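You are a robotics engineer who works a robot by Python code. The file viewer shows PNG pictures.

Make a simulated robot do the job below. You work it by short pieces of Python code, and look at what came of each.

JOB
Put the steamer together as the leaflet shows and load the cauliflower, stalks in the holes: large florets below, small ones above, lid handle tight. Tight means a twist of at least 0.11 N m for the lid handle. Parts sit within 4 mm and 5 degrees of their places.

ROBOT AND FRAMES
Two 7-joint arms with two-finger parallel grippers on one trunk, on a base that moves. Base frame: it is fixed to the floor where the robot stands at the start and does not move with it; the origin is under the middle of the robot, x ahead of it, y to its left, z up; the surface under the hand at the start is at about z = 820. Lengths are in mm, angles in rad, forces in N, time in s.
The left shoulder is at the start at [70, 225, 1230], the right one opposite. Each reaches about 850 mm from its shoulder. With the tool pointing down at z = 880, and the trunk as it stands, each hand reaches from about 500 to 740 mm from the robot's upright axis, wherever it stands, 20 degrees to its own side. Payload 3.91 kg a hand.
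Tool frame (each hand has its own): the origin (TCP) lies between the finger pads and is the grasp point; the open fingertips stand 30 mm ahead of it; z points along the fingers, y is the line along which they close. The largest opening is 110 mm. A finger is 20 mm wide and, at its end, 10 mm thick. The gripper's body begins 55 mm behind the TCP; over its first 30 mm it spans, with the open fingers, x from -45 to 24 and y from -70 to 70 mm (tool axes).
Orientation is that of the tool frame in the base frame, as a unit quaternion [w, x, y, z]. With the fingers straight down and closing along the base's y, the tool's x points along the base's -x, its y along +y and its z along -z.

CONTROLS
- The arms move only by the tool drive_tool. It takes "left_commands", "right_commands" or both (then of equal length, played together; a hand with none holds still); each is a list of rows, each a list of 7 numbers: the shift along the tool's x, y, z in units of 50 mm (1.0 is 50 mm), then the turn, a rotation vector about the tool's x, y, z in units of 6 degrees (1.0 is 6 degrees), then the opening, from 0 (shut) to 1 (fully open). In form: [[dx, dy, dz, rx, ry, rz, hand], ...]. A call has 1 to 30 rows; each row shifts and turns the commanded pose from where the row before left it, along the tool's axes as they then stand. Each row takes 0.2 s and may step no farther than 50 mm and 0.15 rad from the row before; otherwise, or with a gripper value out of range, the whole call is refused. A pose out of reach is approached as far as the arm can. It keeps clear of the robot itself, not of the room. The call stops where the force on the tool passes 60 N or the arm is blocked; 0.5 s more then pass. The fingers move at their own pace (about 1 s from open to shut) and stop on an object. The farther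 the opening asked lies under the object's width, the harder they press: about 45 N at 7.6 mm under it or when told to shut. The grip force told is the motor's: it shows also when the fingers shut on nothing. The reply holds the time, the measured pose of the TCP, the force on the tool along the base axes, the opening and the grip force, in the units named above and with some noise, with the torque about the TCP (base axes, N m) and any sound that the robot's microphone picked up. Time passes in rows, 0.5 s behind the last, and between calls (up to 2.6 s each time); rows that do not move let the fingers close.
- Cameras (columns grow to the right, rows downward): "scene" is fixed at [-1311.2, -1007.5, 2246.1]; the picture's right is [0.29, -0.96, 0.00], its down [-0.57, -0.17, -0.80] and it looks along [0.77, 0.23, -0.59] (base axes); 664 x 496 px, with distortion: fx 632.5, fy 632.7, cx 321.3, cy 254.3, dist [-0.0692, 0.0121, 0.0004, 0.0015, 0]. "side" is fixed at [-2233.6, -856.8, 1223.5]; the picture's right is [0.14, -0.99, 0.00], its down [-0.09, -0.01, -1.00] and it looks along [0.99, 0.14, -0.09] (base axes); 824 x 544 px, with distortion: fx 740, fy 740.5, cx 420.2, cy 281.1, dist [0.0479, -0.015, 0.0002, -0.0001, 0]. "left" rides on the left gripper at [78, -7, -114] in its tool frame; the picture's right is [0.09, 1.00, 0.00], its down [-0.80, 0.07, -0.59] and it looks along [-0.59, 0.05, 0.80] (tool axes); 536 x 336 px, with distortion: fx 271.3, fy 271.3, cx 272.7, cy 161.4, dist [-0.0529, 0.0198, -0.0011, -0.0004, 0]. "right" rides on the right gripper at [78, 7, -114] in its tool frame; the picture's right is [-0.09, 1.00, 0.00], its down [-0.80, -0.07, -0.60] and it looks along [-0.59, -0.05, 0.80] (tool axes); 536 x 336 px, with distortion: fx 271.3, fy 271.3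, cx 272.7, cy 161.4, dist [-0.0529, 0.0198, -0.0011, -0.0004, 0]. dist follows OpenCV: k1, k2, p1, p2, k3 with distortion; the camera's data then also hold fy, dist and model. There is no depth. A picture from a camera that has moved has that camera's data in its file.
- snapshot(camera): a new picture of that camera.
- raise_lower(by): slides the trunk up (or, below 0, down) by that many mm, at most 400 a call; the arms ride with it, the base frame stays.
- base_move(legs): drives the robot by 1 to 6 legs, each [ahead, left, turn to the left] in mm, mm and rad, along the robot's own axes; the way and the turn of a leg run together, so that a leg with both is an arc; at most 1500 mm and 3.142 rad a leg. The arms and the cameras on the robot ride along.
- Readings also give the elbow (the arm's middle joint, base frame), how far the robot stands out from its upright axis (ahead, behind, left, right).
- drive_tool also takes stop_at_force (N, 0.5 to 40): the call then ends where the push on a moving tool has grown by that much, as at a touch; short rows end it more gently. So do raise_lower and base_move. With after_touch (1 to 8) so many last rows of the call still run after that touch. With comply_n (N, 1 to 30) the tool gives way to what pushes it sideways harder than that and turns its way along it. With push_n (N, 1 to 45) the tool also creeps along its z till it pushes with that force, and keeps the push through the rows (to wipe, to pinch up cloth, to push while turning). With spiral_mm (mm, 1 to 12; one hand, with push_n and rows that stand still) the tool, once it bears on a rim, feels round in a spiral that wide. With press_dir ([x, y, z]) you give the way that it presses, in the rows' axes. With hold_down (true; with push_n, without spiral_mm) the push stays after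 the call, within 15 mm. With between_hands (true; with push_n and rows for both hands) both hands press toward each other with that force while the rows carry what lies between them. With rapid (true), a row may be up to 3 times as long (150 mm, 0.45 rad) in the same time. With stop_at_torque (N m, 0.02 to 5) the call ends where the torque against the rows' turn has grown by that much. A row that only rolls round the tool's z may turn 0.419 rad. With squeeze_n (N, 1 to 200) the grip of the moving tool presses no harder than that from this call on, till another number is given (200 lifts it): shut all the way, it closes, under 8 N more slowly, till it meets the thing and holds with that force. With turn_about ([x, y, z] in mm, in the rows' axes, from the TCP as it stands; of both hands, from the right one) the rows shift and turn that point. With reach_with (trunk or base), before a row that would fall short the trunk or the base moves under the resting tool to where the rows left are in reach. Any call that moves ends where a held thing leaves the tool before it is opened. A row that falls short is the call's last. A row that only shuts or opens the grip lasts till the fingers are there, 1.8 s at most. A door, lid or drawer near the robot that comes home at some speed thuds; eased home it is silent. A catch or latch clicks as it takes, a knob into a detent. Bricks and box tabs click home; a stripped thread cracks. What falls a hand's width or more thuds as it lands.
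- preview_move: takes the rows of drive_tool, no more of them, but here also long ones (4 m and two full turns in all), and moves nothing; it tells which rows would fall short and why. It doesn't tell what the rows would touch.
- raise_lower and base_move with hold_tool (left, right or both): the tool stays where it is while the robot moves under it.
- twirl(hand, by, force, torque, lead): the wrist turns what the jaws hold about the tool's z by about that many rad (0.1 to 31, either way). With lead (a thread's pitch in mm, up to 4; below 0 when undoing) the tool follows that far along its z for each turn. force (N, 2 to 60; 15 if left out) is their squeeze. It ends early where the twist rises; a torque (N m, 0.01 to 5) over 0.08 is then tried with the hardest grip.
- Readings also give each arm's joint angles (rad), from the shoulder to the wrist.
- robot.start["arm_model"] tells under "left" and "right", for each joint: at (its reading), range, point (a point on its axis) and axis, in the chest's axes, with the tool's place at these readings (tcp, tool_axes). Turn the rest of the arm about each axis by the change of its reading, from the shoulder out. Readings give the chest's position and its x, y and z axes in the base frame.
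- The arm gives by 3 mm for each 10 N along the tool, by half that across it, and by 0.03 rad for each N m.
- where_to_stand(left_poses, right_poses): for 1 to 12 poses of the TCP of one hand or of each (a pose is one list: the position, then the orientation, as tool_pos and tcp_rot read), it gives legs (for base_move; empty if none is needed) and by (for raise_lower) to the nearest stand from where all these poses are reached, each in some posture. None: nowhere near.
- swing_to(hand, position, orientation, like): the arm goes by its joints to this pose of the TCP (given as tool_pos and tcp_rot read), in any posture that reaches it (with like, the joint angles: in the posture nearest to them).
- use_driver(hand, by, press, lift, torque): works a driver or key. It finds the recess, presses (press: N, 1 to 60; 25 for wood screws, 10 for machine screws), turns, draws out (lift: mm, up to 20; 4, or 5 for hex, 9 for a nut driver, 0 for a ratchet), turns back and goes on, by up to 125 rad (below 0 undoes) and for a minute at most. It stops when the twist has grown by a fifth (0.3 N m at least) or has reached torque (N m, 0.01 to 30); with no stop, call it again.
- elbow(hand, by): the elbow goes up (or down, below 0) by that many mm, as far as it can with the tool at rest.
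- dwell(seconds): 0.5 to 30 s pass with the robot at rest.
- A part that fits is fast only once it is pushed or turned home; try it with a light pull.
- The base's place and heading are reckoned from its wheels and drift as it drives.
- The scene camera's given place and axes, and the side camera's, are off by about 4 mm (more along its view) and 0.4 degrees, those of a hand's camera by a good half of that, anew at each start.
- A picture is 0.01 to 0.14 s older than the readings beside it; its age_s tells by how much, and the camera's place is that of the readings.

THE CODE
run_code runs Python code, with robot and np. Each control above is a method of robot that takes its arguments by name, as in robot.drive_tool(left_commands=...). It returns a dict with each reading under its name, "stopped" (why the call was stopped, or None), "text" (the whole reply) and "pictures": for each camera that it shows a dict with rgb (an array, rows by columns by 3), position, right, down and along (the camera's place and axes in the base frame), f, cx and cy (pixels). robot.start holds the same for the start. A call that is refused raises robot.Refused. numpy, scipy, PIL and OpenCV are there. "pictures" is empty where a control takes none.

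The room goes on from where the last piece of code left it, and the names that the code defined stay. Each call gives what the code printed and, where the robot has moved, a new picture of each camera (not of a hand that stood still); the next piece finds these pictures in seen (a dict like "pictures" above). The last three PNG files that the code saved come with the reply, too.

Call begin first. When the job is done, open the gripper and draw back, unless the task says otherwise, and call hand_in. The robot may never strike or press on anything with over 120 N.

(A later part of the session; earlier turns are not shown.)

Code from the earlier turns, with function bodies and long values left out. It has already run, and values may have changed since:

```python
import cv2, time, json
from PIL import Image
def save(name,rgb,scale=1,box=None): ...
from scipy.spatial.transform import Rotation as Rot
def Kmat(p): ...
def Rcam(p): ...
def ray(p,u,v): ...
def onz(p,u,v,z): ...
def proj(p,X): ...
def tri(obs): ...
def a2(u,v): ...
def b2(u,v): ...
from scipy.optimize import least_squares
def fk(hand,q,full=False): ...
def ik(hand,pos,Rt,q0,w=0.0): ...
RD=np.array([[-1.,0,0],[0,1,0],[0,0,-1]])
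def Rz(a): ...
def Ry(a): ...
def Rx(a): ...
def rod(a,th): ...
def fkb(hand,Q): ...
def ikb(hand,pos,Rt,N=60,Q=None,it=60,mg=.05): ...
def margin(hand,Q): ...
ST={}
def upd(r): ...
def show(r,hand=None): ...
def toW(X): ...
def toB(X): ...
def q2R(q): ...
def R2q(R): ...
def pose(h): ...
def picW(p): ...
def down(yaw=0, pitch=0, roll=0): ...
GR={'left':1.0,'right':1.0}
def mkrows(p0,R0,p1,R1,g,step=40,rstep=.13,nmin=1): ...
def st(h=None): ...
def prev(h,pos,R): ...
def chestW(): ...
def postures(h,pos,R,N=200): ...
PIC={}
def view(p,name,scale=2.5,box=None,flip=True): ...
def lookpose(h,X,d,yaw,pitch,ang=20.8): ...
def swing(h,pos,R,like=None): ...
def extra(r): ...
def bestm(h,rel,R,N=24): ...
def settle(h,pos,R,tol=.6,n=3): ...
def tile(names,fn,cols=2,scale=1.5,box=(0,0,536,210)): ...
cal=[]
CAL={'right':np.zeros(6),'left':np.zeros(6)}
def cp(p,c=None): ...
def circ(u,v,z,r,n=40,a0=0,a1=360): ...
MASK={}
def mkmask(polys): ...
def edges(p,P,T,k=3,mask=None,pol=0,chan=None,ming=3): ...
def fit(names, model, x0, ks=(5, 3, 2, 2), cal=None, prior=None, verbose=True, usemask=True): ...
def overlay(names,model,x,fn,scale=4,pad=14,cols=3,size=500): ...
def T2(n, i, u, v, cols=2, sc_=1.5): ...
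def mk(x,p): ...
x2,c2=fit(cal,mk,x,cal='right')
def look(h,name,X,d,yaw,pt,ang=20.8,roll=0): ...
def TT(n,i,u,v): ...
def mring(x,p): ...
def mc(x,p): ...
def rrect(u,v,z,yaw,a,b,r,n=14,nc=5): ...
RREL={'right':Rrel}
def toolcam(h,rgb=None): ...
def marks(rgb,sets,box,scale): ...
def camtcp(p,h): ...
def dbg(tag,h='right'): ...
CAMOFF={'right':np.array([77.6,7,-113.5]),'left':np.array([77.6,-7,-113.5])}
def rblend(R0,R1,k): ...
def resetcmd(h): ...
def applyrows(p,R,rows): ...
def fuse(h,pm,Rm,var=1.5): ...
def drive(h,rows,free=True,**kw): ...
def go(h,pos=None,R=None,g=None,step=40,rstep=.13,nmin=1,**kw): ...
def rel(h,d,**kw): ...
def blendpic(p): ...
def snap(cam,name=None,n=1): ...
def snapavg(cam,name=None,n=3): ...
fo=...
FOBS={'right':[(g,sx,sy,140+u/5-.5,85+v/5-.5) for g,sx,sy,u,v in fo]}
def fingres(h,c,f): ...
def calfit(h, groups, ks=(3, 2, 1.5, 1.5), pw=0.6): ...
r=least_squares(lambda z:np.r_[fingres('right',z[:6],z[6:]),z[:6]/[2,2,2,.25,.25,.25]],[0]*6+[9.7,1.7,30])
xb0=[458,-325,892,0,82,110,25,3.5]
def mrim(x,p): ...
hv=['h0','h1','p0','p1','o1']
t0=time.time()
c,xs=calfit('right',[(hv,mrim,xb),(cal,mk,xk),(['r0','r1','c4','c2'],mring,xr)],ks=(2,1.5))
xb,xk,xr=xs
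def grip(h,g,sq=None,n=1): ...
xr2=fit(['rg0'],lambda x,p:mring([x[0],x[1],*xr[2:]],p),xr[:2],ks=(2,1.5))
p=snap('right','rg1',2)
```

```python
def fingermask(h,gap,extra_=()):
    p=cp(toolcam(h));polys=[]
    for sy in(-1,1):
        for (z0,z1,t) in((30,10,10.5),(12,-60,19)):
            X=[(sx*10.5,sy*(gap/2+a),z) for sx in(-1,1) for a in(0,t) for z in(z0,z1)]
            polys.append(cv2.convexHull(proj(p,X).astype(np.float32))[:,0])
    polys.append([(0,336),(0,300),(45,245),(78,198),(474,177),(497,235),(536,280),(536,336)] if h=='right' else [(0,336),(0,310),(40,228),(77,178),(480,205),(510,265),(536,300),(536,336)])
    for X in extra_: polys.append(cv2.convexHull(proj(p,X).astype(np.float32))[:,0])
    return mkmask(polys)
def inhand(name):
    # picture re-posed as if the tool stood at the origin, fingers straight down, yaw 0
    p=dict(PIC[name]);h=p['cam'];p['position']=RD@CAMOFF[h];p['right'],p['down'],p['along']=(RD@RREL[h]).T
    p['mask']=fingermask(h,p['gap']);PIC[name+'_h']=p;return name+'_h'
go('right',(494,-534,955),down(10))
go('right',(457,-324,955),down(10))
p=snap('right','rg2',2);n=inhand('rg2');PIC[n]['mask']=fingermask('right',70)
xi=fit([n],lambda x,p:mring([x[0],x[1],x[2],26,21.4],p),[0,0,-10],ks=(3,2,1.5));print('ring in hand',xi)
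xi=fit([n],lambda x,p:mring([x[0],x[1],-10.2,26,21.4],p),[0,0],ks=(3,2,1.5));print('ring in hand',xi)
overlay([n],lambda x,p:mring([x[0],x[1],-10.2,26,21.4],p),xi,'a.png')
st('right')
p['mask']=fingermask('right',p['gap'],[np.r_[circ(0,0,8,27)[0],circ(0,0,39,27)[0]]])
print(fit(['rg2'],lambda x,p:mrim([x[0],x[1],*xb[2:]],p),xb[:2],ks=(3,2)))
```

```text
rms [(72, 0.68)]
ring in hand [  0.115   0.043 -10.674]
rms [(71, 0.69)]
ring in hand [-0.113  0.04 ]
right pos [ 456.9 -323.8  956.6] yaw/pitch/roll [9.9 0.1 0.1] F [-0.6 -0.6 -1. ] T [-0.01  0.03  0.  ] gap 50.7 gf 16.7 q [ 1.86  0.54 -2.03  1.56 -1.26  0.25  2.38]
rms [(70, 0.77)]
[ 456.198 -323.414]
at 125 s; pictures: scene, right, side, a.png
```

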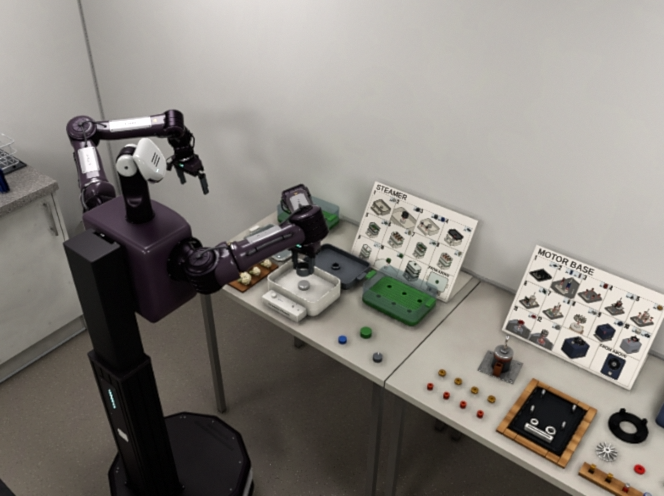

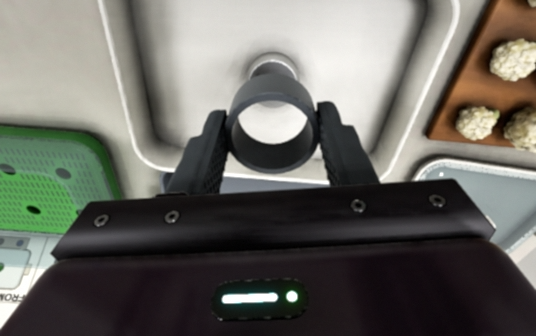

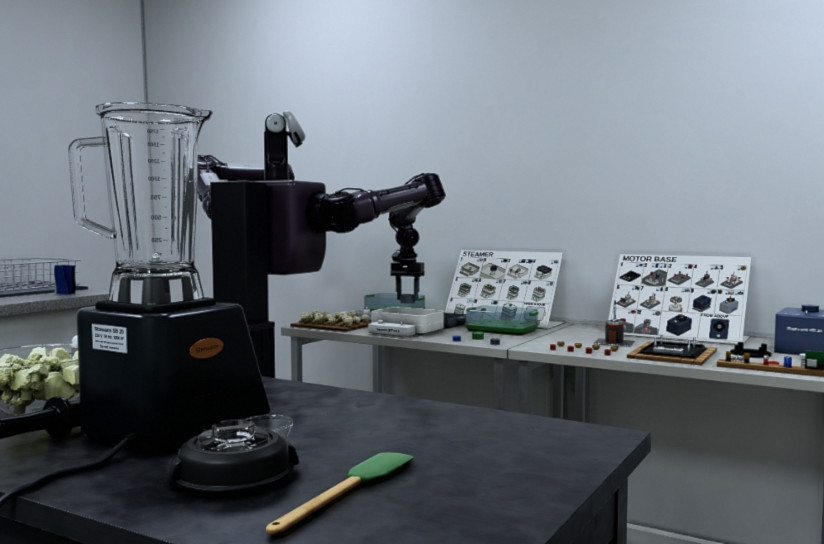

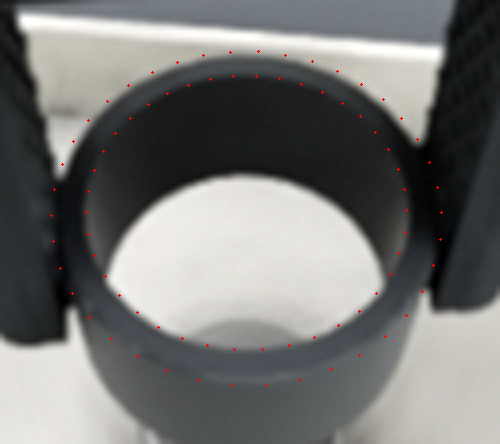

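```python
go('right',(456.8,-323.9,916),down(10),step=15,stop_at_force=5);st('right')
p=snap('right','rg3',2);view(p,'a.png',4,(130,0,420,200))
go('right',(456.8,-323.9,880),down(10),step=1.5,stop_at_force=5);st('right')
upd(robot.dwell(seconds=.6));st('right')
p=snap('right','rg4',2);view(p,'b.png',4,(130,0,420,200))
```

```text
right pos [ 455.3 -323.3  916. ] yaw/pitch/roll [ 9.9 -0.   0. ] F [-0.4 -0.3  0. ] T [-0.    0.01  0.02] gap 50.7 gf 16.4 q [ 1.78  0.53 -2.04  1.53 -1.21  0.19  2.38]
  >> stopped in row 19 (right hand): the force on the tool changed by as much as was asked; the commanded pose now lies on the row's line, as far along as the tool got
right pos [ 457.7 -324.9  894.1] yaw/pitch/roll [9.9 0.1 0. ] F [0.4 1.4 1.5] T [-0.02 -0.01 -0.01] gap 50.7 gf 16.8 q [ 1.76  0.51 -2.08  1.5  -1.16  0.18  2.37]
right pos [ 457.3 -324.8  895.5] yaw/pitch/roll [9.9 0.1 0. ] F [1.8 0.3 2.2] T [-0.07  0.    0.02] gap 50.7 gf 17.1 q [ 1.76  0.51 -2.08  1.51 -1.16  0.18  2.38]
at 132 s; pictures: scene, right, side, a.png, b.png
```

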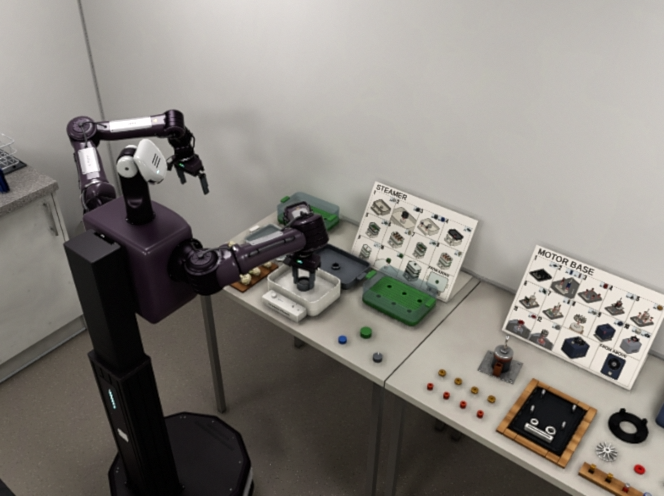

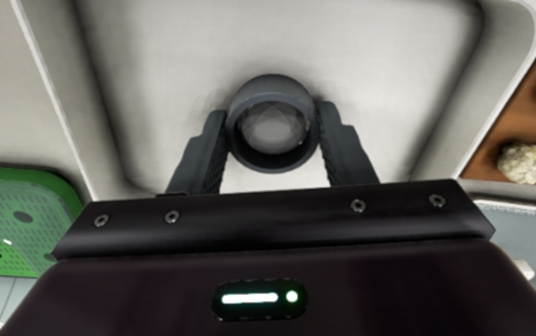

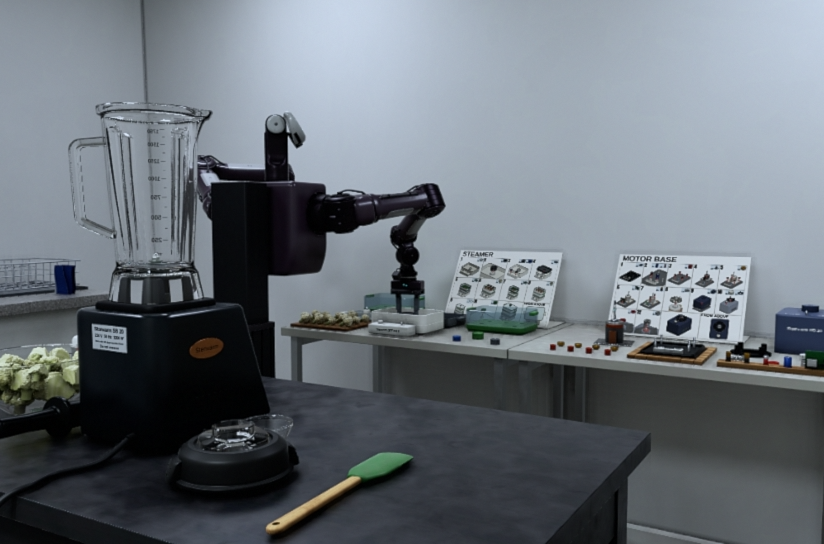

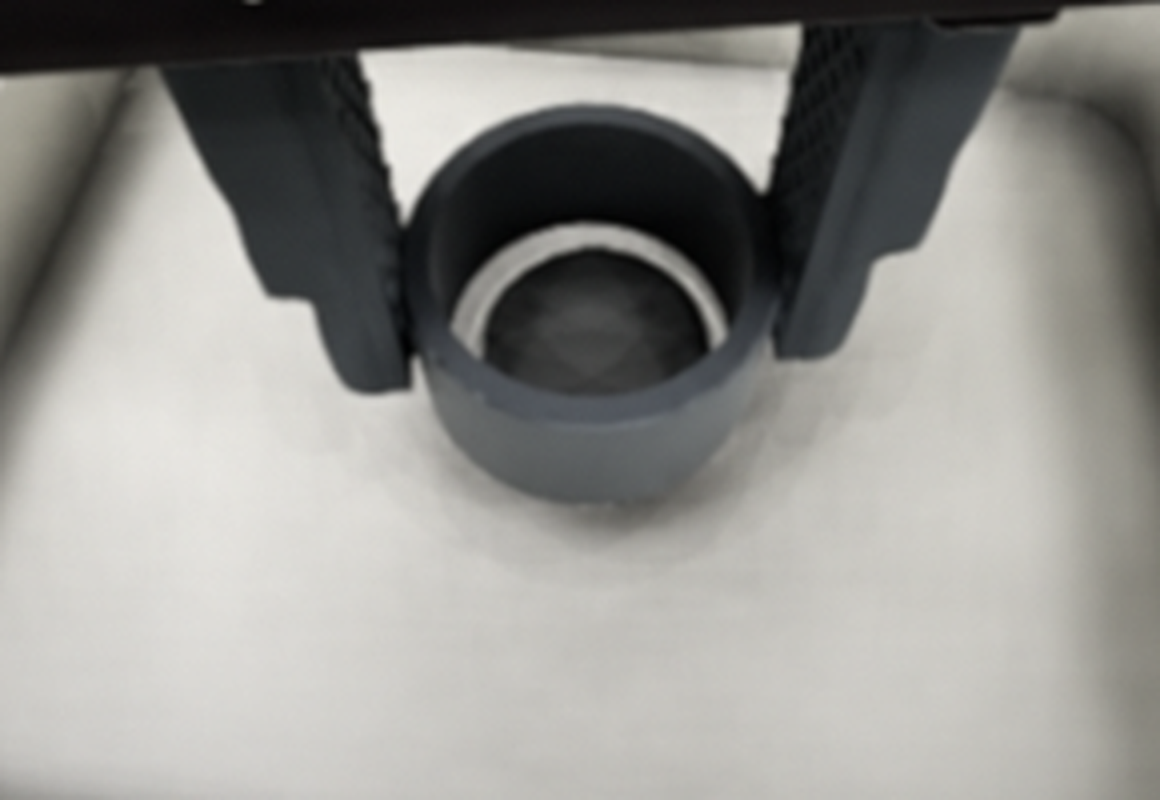

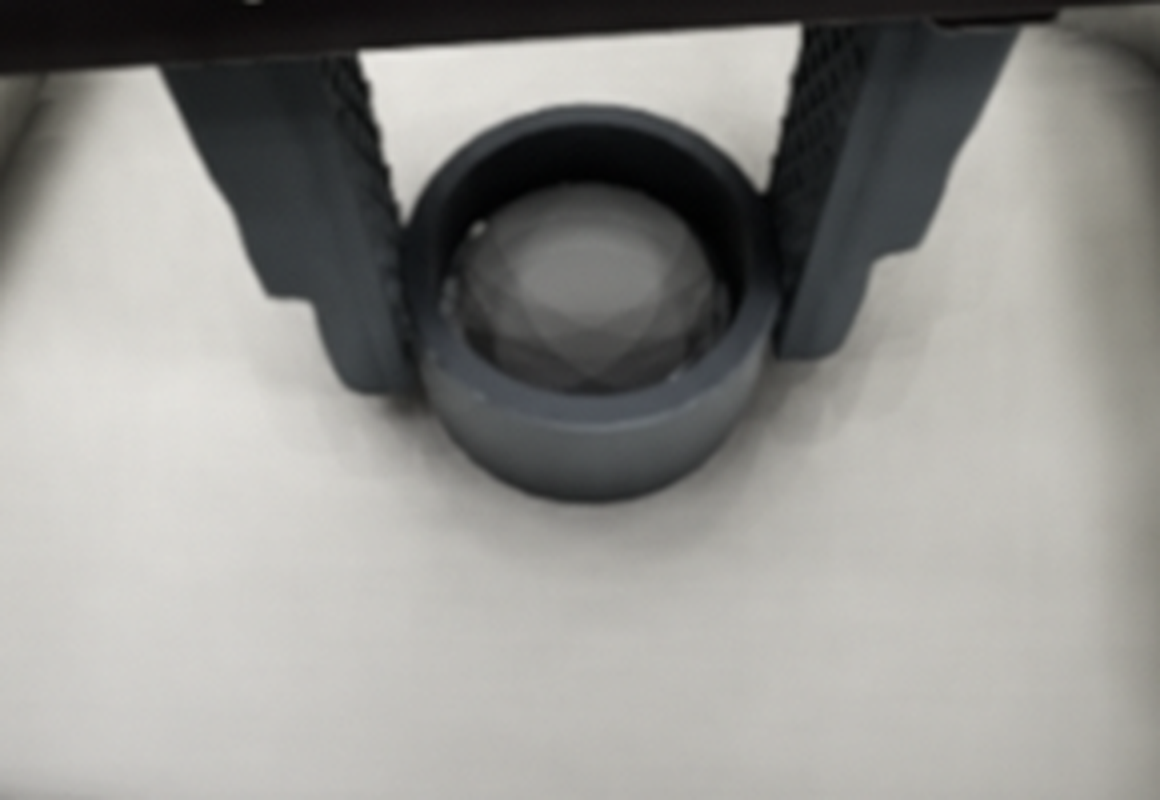

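```python
r=drive('right',[[0]*6+[0.]]*10,push_n=10);st('right')
rel('right',(0,0,2.5));upd(robot.dwell(seconds=.6));st('right')
grip('right',.65);st('right')
go('right',(457,-324,960),down(10),step=20);grip('right',1.0)
look('right','h2',(457,-324,865),230,10,15)
view(PIC['h2'],'a.png',4,(100,0,440,200))
print(fit(['h2'],lambda x,p:mring([x[0],x[1],x[2],26,21.4],p),[457,-324,884],ks=(3,2,1.5)))
```

```text
right pos [ 457.1 -324.7  895.4] yaw/pitch/roll [ 9.9  0.2 -0.3] F [ 0.4 -0.1  9.9] T [-0.16  0.05  0.03] gap 50.7 gf 16.7 q [ 1.75  0.51 -2.08  1.5  -1.16  0.18  2.37]
right pos [ 457.1 -324.8  895.5] yaw/pitch/roll [ 9.9  0.  -0.1] F [1.  0.9 4.3] T [-0.08 -0.06 -0.01] gap 50.7 gf 17.3 q [ 1.75  0.52 -2.08  1.51 -1.16  0.18  2.37]
right pos [ 456.6 -325.4  894.2] yaw/pitch/roll [ 9.8 -0.1 -0. ] F [-0.1  0.3  0.2] T [ 0.   -0.01  0.02] gap 71.8 gf 0.1 q [ 1.75  0.52 -2.08  1.5  -1.16  0.18  2.37]
rms [(78, 0.37)]
[ 457.521 -324.899  884.196]
at 140 s; pictures: scene, right, side, a.png
```

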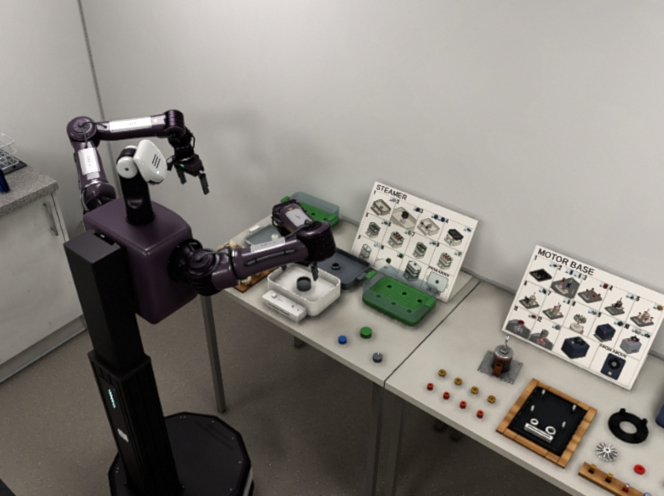

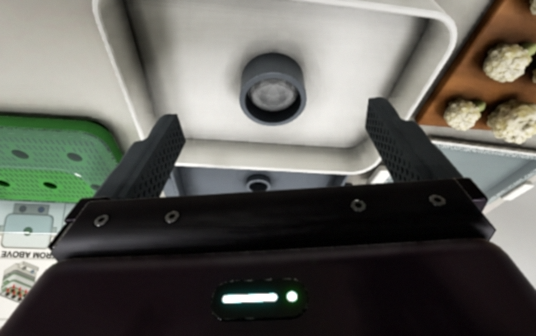

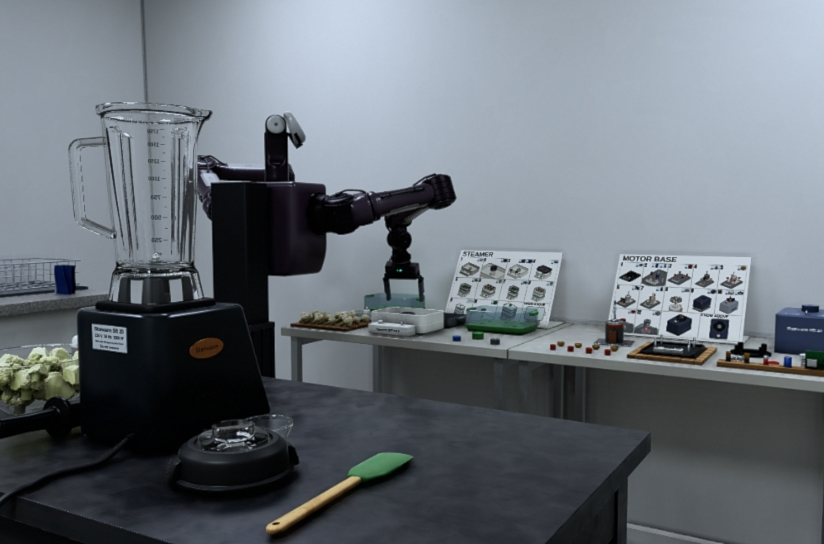

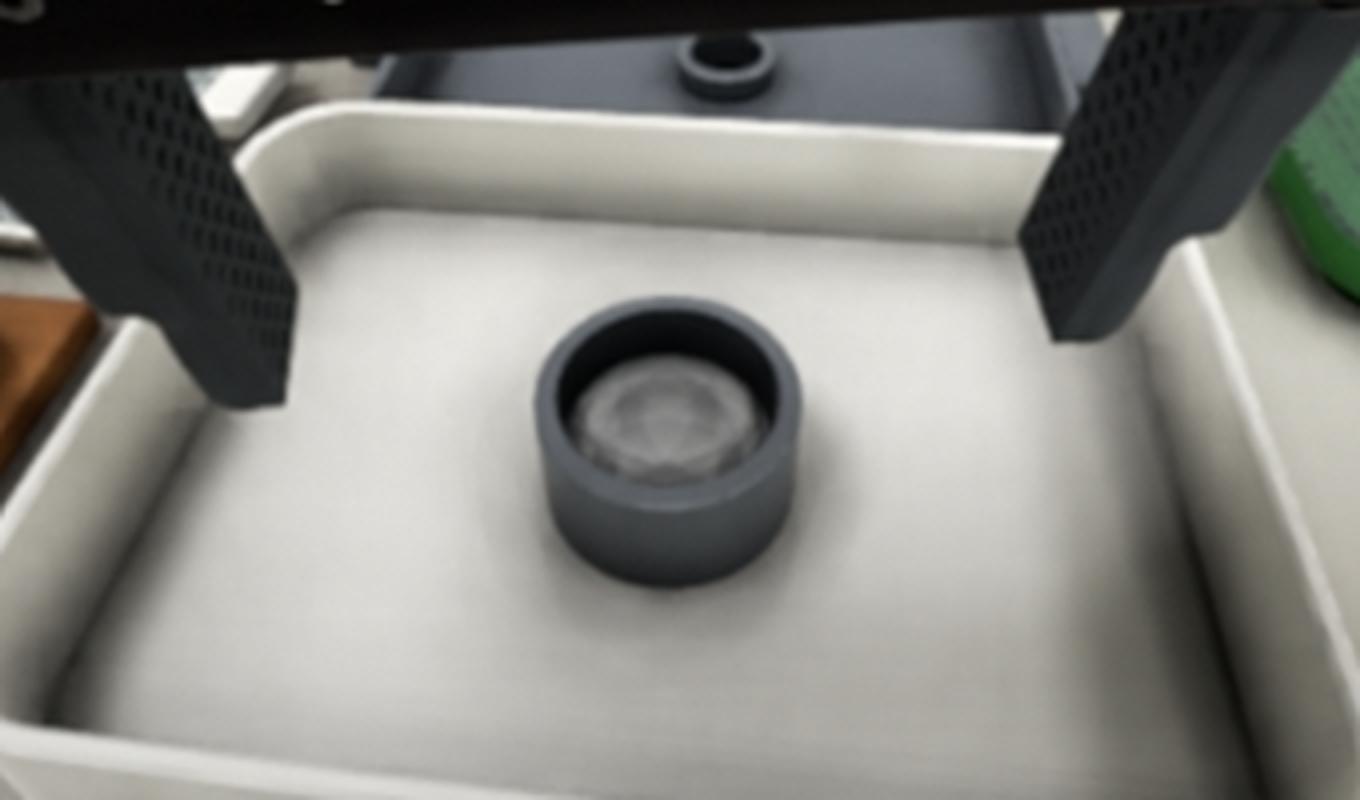

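```python
def mfloor(x,p):
    P,T=rrect(xb[0],xb[1],x[0],xb[3],xb[4]-4,xb[5]-4,xb[6]-4);return [(P,T,{})]
p=cp(PIC['h2'])
for u,v in [(500,218),(800,235)]:
    o,d=ray(p,440-u/4-.5,200-v/4-.5);print('floor at back wall',o+d*(xb[0]+xb[4]-4-o[0])/d[0])
go('right',(400,-330,975),down(10))
S=(353,-362,862);B=(354,-276,862)
look('right','s0',S,185,10,0,14)
look('right','b0',B,185,20,0,14)
go('right',(370,-300,975),down(100))
look('right','b1',B,200,110,0,20)
look('right','s1',S,200,100,0,20)
go('right',(350,-340,975),down(185))
look('right','s2',S,175,185,0,14)
look('right','b2',B,175,185,0,14);st('right')
def crops(items,fn,half=22,scale=11,cols=3):
    ims=[]
    for n,X in items:
        p=cp(PIC[n]);u,v=proj(p,X)[0].round().astype(int);a=np.pad(p['rgb'],((60,60),(60,60),(0,0)))[v+60-half:v+60+half,u+60-half:u+60+half]
        ims.append(cv2.resize(a,None,fx=scale,fy=scale,interpolation=cv2.INTER_CUBIC));print(n,'origin',u-half,v-half)
    while len(ims)%cols: ims.append(ims[0]*0)
    Image.fromarray(np.vstack([np.hstack(ims[i:i+cols]) for i in range(0,len(ims),cols)])).save(fn)
crops([('s0',S),('s1',S),('s2',S),('b0',B),('b1',B),('b2',B)],'a.png',half=25,scale=10)
```

```text
floor at back wall [ 532.584 -272.496  859.148]
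floor at back wall [ 532.584 -351.505  858.457]
right pos [ 318.3 -275.3  916.3] yaw/pitch/roll [-174.8    0.2    0. ] F [ 0.4 -0.2  0.5] T [ 0.02 -0.02 -0.02] gap 109.8 gf 0.1 q [ 1.9   0.57 -2.11  2.07 -1.13  0.08 -0.23]
s0 origin 245 24
s1 origin 246 56
s2 origin 243 24
b0 origin 242 24
b1 origin 248 57
b2 origin 248 22
at 153 s; pictures: scene, right, side, a.png
```

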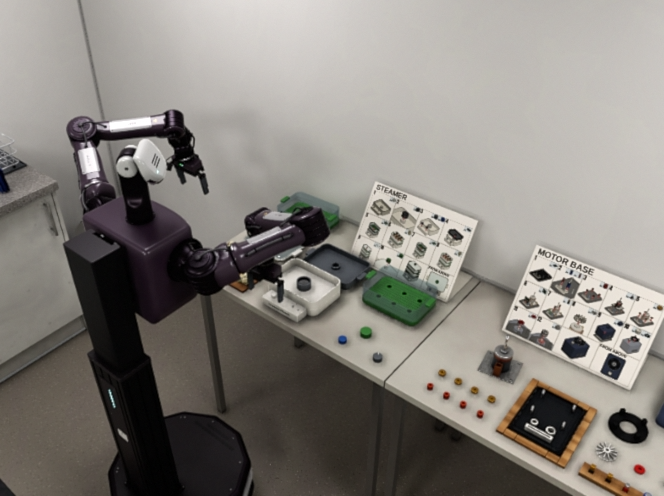

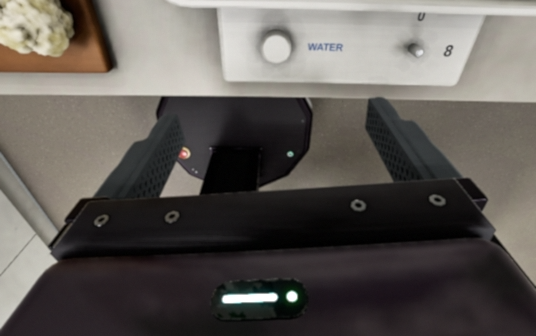

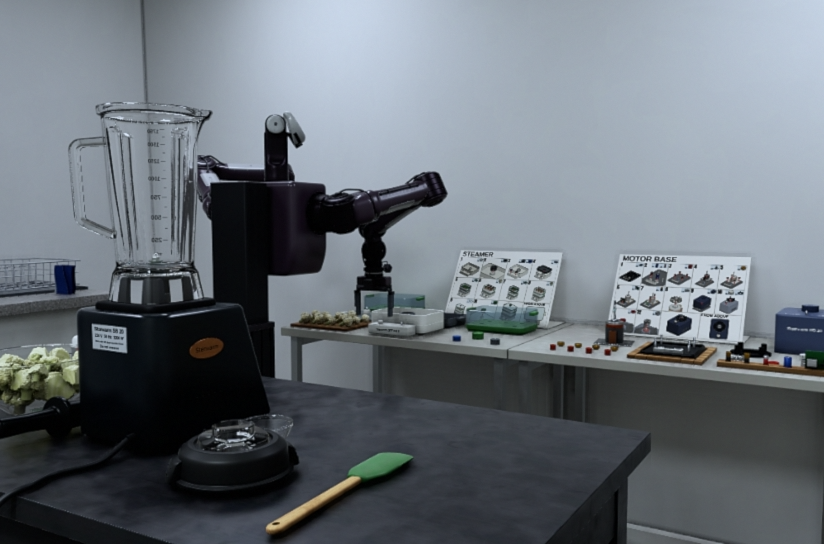

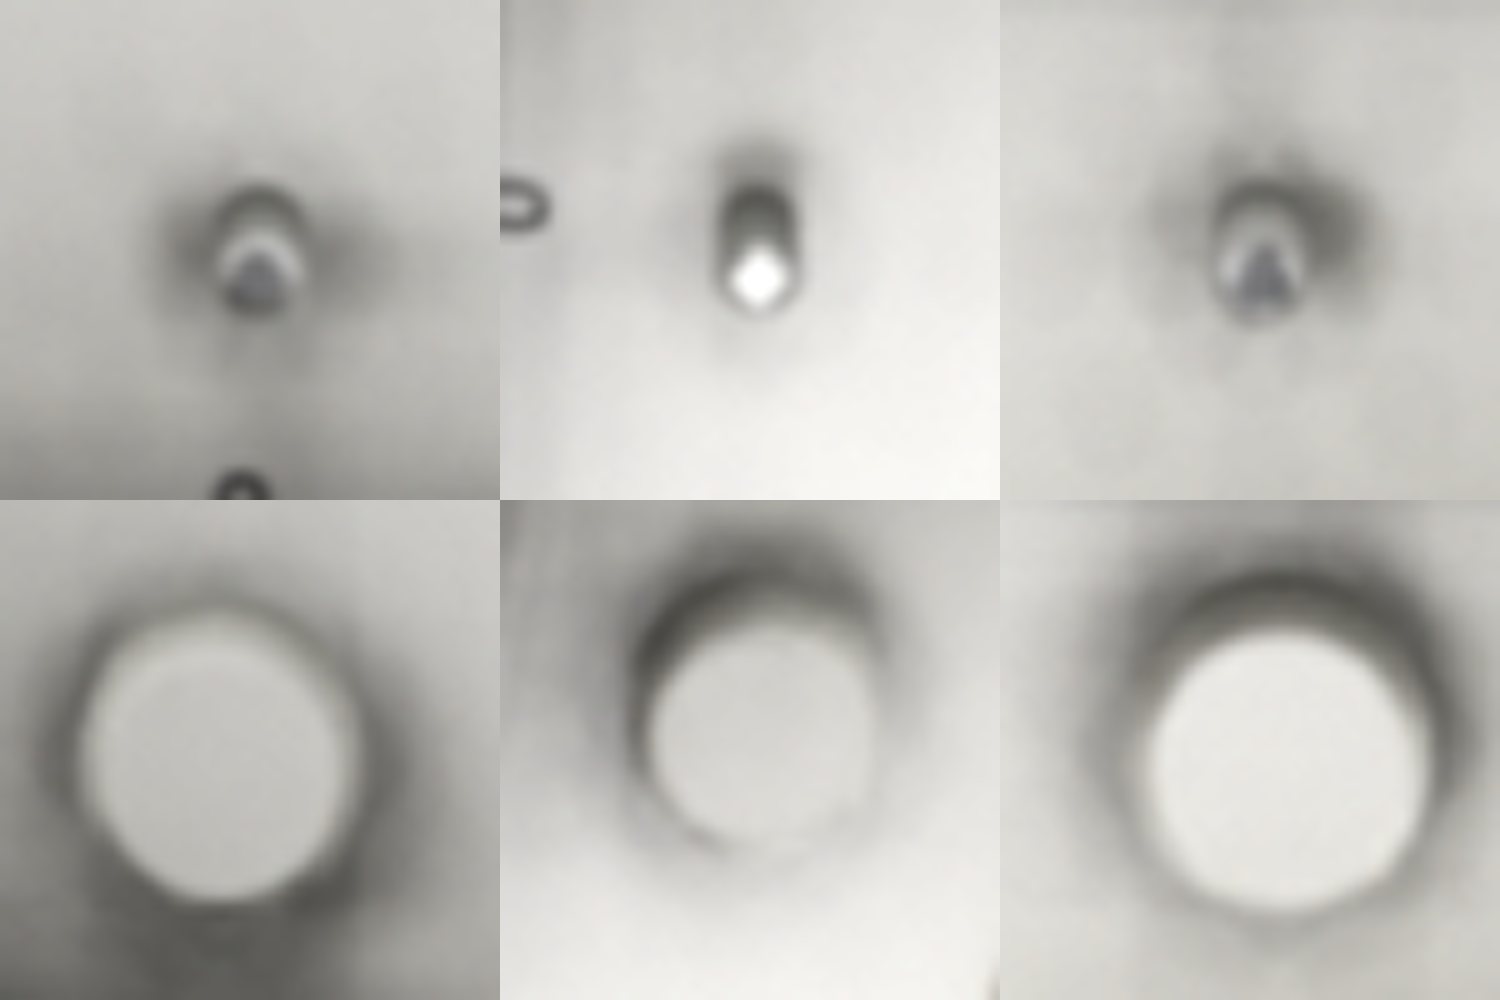

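```python
def C_(n,org,u,v,sc_=10): return cp(PIC[n]),org[0]+u/sc_-.5,org[1]+v/sc_-.5
shaft=tri([C_('s0',(245,24),258,278),C_('s1',(246,56),259,277),C_('s2',(243,24),263,277)]);print('shaft top',shaft)
stub=tri([C_('b0',(242,24),218,272),C_('b1',(248,57),266,242),C_('b2',(248,22),286,272)]);print('stub top',stub)
print('zero',tri([C_('s0',(245,24),242,505),C_('s1',(246,56),8,206),(cp(PIC['p1']),420-1109/5-.5,170-526/5-.5)]))
print('eight',tri([(cp(PIC['b2']),448.3,50.3),(cp(PIC['p1']),420-1251/5-.5,170-694/5-.5)]))
xs_=fit(['b0','b1','b2'],mc,[*stub[0],8],ks=(1.5,1.5));print(xs_)
def ortho(n,ctr,z,half,res=8):
    p=cp(PIC[n]);hu,hv_=(half,half) if np.isscalar(half) else half
    U,V=np.meshgrid(np.arange(hu,-hu,-1/res),np.arange(hv_,-hv_,-1/res),indexing='ij')
    A=proj(p,np.c_[ctr[0]+U.ravel(),ctr[1]+V.ravel(),np.full(U.size,z)]).reshape(*U.shape,2).astype(np.float32)
    return cv2.remap(p['rgb'],A[...,0],A[...,1],cv2.INTER_CUBIC)
ims=[]
for n in['c0','c1','c4','c6','touch']:
    im=ortho(n,xk[8:10],xk[10],20);ims.append(im);g_=im.mean(2);yy,xx=np.mgrid[:320,:320];m=((yy-160)**2+(xx-160)**2<(13.5*8)**2)
    w=np.clip(g_-np.median(g_[m])-35,0,None)*m;cy_,cx_=(w*yy).sum()/w.sum(),(w*xx).sum()/w.sum()
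    Cv=np.cov(np.stack([-(yy[m]),-(xx[m])]),aweights=w[m]+1e-9);ev=np.linalg.eigh(Cv)[1][:,1];ev*=np.sign(ev[0])
    print(n,'pointer by centroid',np.degrees(np.arctan2(160-cx_,160-cy_)).round(1),'by axis',np.degrees(np.arctan2(ev[1],ev[0])).round(1))
Image.fromarray(np.hstack(ims)).save('a.png')
```

```text
shaft top (array([ 353.038, -362.137,  867.045]), [0.4, 0.4, 0.3])
stub top (array([ 354.208, -278.05 ,  865.811]), [0.4, 0.6, 0.4])
zero (array([ 370.895, -361.708,  855.806]), [0.3, 0.1, 0.4])
eight (array([ 351.396, -385.63 ,  855.022]), [0.5, 0.5])
rms [(40, 0.52), (30, 0.86), (40, 0.58)]
[ 353.981 -277.917  865.848    8.118]
c0 pointer by centroid 20.1 by axis 19.1
c1 pointer by centroid 14.9 by axis 19.4
c4 pointer by centroid 22.4 by axis 19.6
c6 pointer by centroid 16.6 by axis 14.8
touch pointer by centroid -1.6 by axis 84.3
at 153 s; pictures: a.png
```

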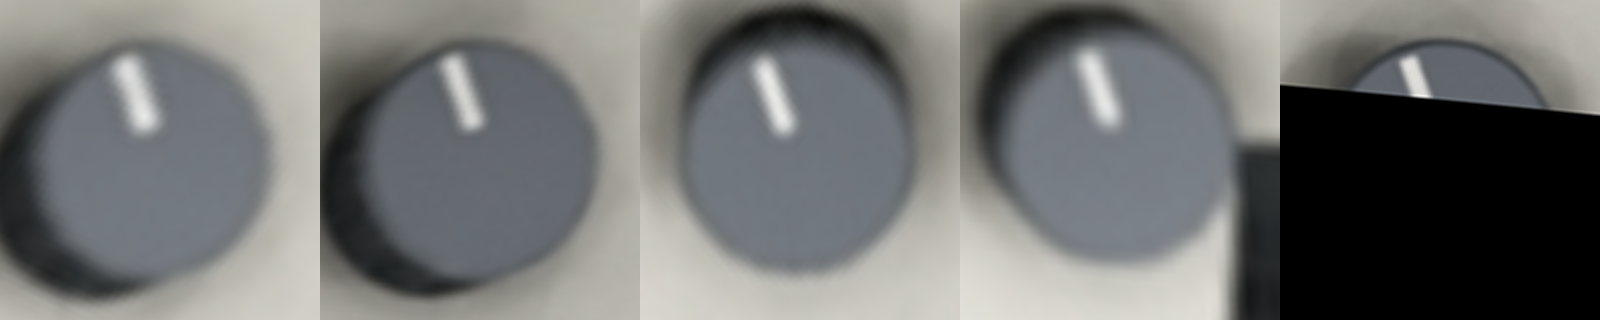

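```python
go('right',(350,-330,980),down(100));go('right',(360,-560,960),down(28),g=.5)
K=xk[8:12].copy()
go('right',(K[0],K[1],885),down(28))
p=snap('right','k0',2);p['mask']=fingermask('right',p['gap'])
kk=fit(['k0'],lambda x,p:mc([x[0],x[1],K[2],K[3]],p),K[:2],ks=(2,1.5));print(kk);st('right')
tgt=(kk+K[:2])/2
go('right',(*tgt,852.7),down(28),step=8,stop_at_force=6);st('right')
grip('right',0,35);upd(robot.dwell(seconds=.6));st('right')
p=snap('right','k1',2);view(p,'a.png',5,(180,50,370,200))
```

```text
rms [(36, 0.52)]
[ 357.148 -700.232]
right pos [ 355.9 -702.7  884.4] yaw/pitch/roll [27.9  0.1  0.2] F [-0.1  0.2  0.3] T [-0.    0.01  0.01] gap 55.3 gf 0.1 q [ 1.95  1.3  -2.33  1.35 -1.2   0.18  1.12]
right pos [ 356.7 -700.1  853.2] yaw/pitch/roll [27.8  0.1  0.1] F [-0.4  0.5 -0.3] T [-0.02 -0.01  0.  ] gap 55.3 gf 0.0 q [ 1.78  1.28 -2.23  1.32 -1.13  0.17  1.13]
right pos [ 357.3 -700.3  853.1] yaw/pitch/roll [27.8 -0.1 -0.2] F [-0.3 -0.9  0.3] T [-0.04  0.04  0.02] gap 28.8 gf 29.5 q [ 1.78  1.28 -2.23  1.32 -1.13  0.16  1.13]
at 165 s; pictures: scene, right, side, a.png
```

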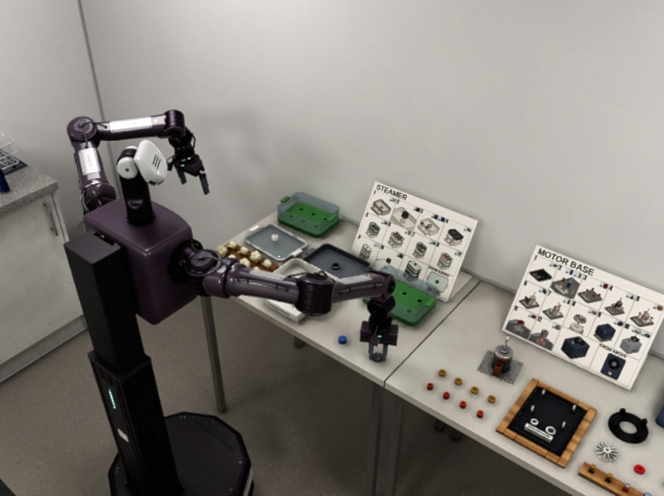

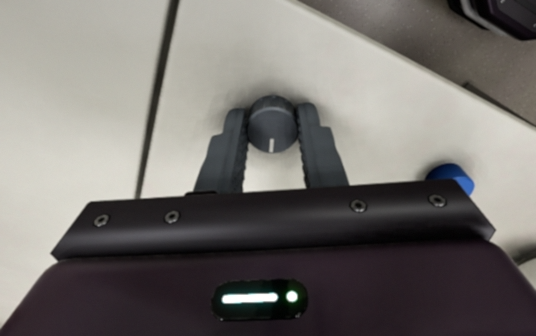

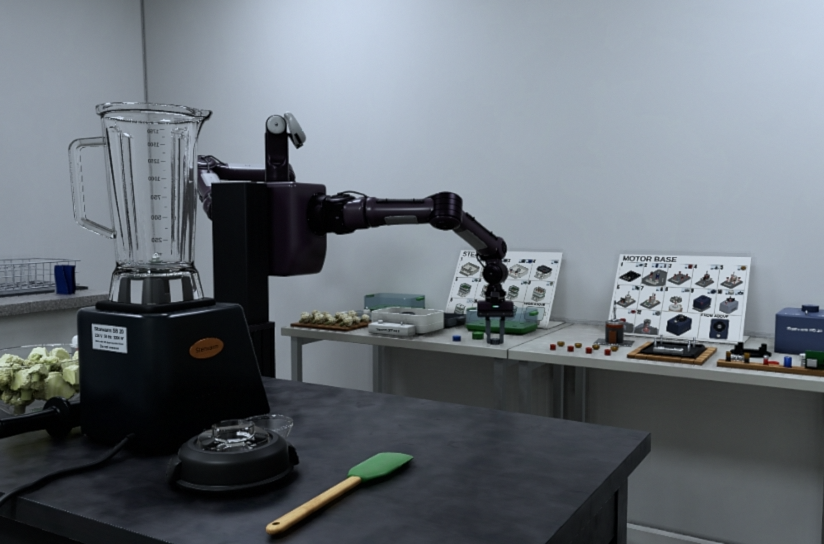

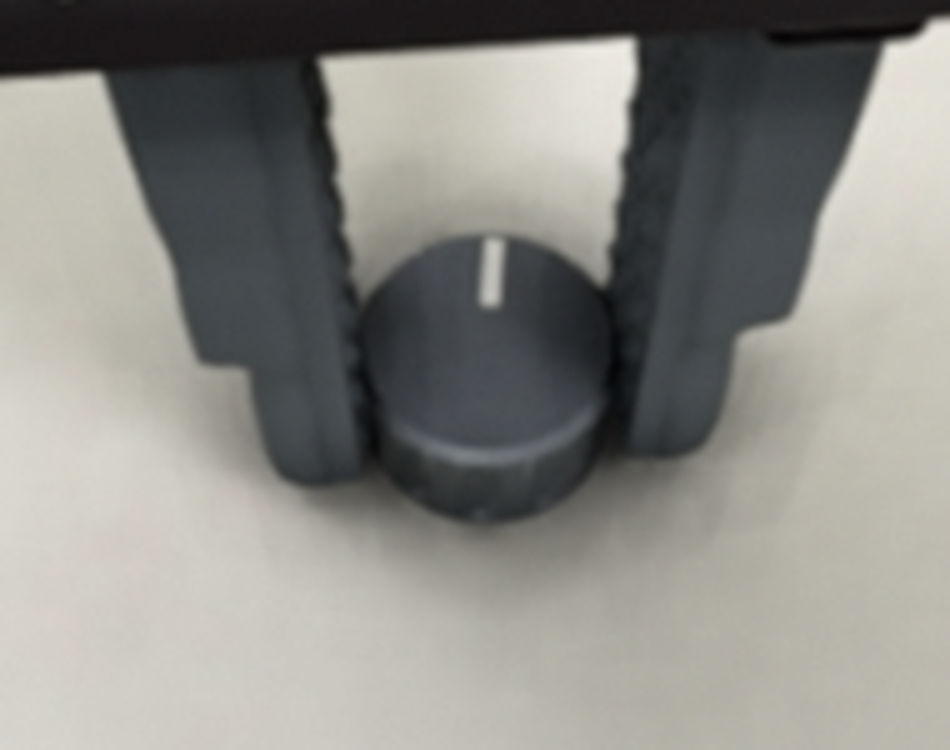

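```python
go('right',(357,-700,945),down(28))
go('right',(353,-362,945),down(8))
p=snap('right','k2',3);n=inhand('k2')
xi=fit([n],lambda x,p:mc([x[0],x[1],-16.8,x[2]],p),[0,0,15],ks=(3,2,1.5));print('knob in hand',xi)
overlay([n],lambda x,p:mc([x[0],x[1],-16.8,x[2]],p),xi,'a.png')
def pointer(n,ctr,z):
    im=ortho(n,ctr,z,20);g_=im.mean(2);yy,xx=np.mgrid[:320,:320];m=((yy-160)**2+(xx-160)**2<(13.3*8)**2)&((yy-160)**2+(xx-160)**2>(2*8)**2)&(yy<160)
    w=np.clip(g_-np.median(g_[m])-35,0,None)*m;cy_,cx_=(w*yy).sum()/w.sum(),(w*xx).sum()/w.sum()
    Cv=np.cov(np.stack([-(yy[m]),-(xx[m])]),aweights=w[m]+1e-9);ev=np.linalg.eigh(Cv)[1][:,1];ev*=np.sign(ev[0])
    print(n,'pointer by centroid',np.degrees(np.arctan2(160-cx_,160-cy_)).round(1),'by axis',np.degrees(np.arctan2(ev[1],ev[0])).round(1));return im
pointer(n,xi[:2],-16.8);st('right')
crops([('k2',shaft[0])],'b.png',half=35,scale=10,cols=1);print(proj(cp(p),[shaft[0],(351.4,-385.6,855.3),(370.9,-361.7,855.3)]))
```

```text
rms [(22, 0.19)]
knob in hand [-0.211 -0.1   14.685]
k2_h pointer by centroid -7.3 by axis -8.5
right pos [ 350.6 -359.1  944.4] yaw/pitch/roll [7.9 0.3 0.2] F [1.1 0.3 0.4] T [ 0.01 -0.04 -0.02] gap 28.8 gf 29.0 q [ 1.89  0.84 -2.04  2.01 -1.27  0.09  2.55]
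k2 origin 233 56
[[267.627  91.144]
 [237.369  81.692]
 [267.532 106.402]]
at 169 s; pictures: scene, right, side, a.png, b.png
```

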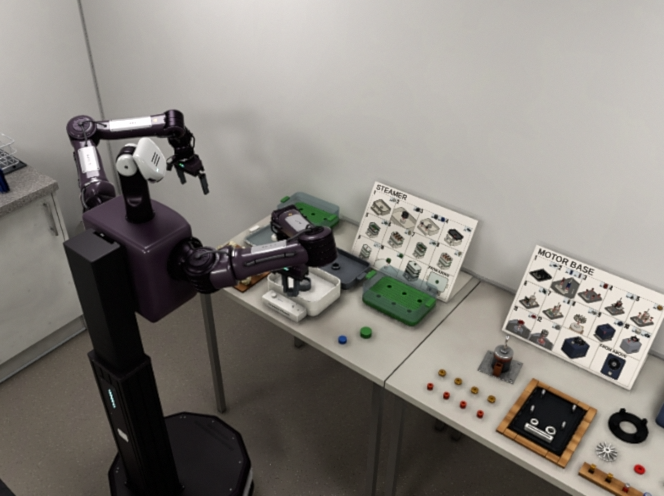

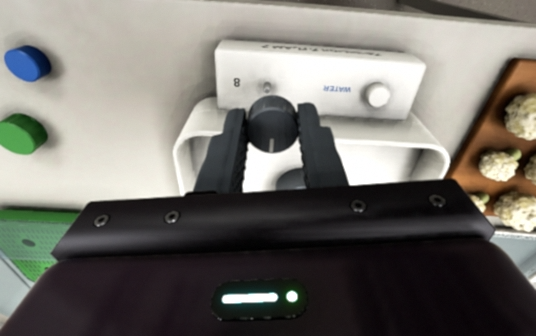

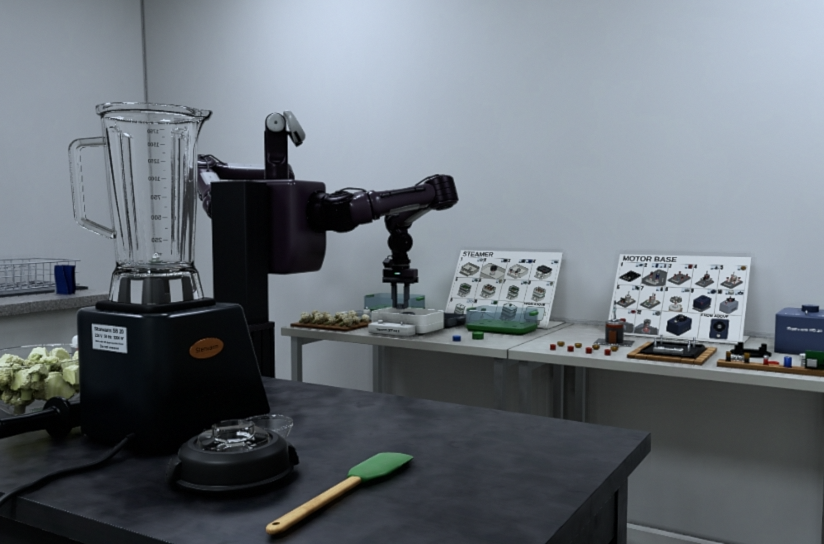

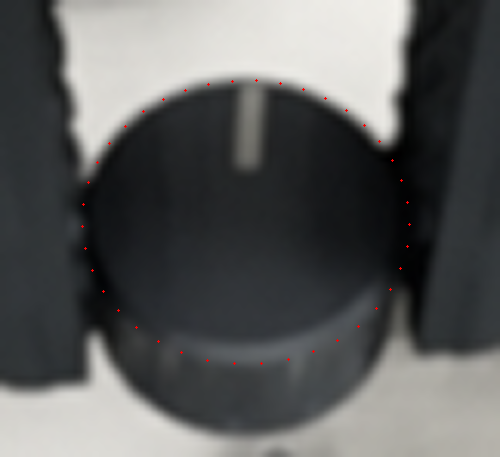

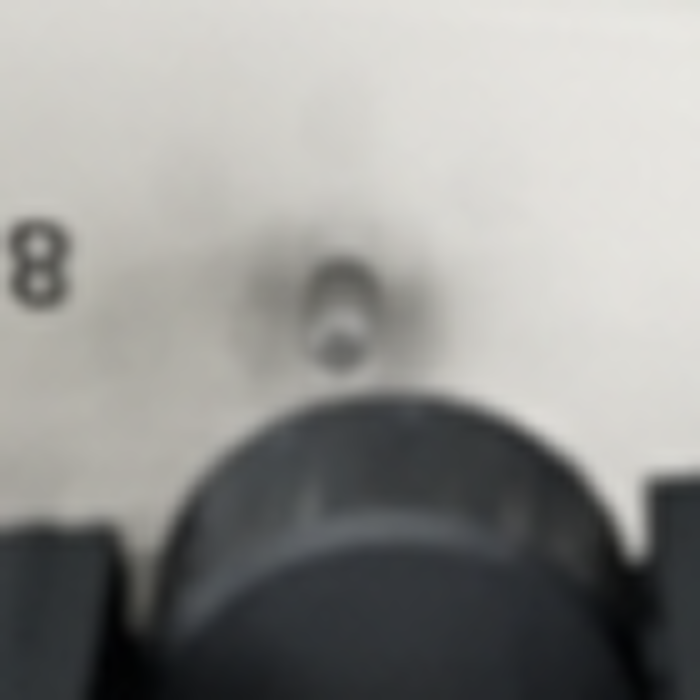

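```python
def darkc(p,X,half=7):
    u,v=proj(cp(p),X)[0]
    for it in range(2):
        ui,vi=int(round(u)),int(round(v));a=p['rgb'][vi-half:vi+half+1,ui-half:ui+half+1].mean(2);w=np.clip(np.percentile(a,70)-a-15,0,None)
        yy,xx=np.mgrid[-half:half+1,-half:half+1];u,v=ui+(w*xx).sum()/w.sum(),vi+(w*yy).sum()/w.sum()
    return u,v
E=np.array([351.4,-385.6,855.3])
obs=[(cp(PIC[n]),*darkc(PIC[n],E)) for n in['s0','s1','s2','b2','p1','k2']];print(tri(obs));print([onz(*o,855.3)[:2].round(1) for o in obs])
E=np.mean([onz(*o,855.3) for o in obs[:3]],0);print(E)
SH=np.array([353.1,-362.1])
go('right',(*SH+[.2,.1],905),down(7.3),step=10,stop_at_force=5)
for i in range(3):
    p=snap('right','k3',2);e=onz(cp(p),*darkc(p,E),855.3)-E;true=p['tool'][0]-e;err=SH+[.2,.1]-true[:2]
    print('tool',p['tool'][0].round(1),'by mark',true.round(1),'err',err.round(1))
    if np.linalg.norm(err)<.6: break
    rel('right',(*err,0))
view(p,'a.png',5,(180,50,370,200))
```

```text
(array([ 351.608, -385.525,  855.683]), [0.6, 0.3, 0.1, 0.2, 0.6, 0.8])
[array([ 352.3, -385.3]), array([ 351.4, -385.2]), array([ 351.5, -385.7]), array([ 351.7, -385.8]), array([ 351.2, -385.2]), array([ 351.8, -386.3])]
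[ 351.723 -385.373  855.3  ]
tool [ 352.6 -360.9  902.8] by mark [ 348.8 -361.4  902.8] err [ 4.5 -0.6]
tool [ 357.2 -362.2  904.2] by mark [ 355.8 -362.2  904.2] err [-2.5  0.2]
tool [ 354.2 -361.5  904.5] by mark [ 351.  -362.   904.5] err [2.3 0. ]
at 173 s; pictures: scene, right, side, a.png
```

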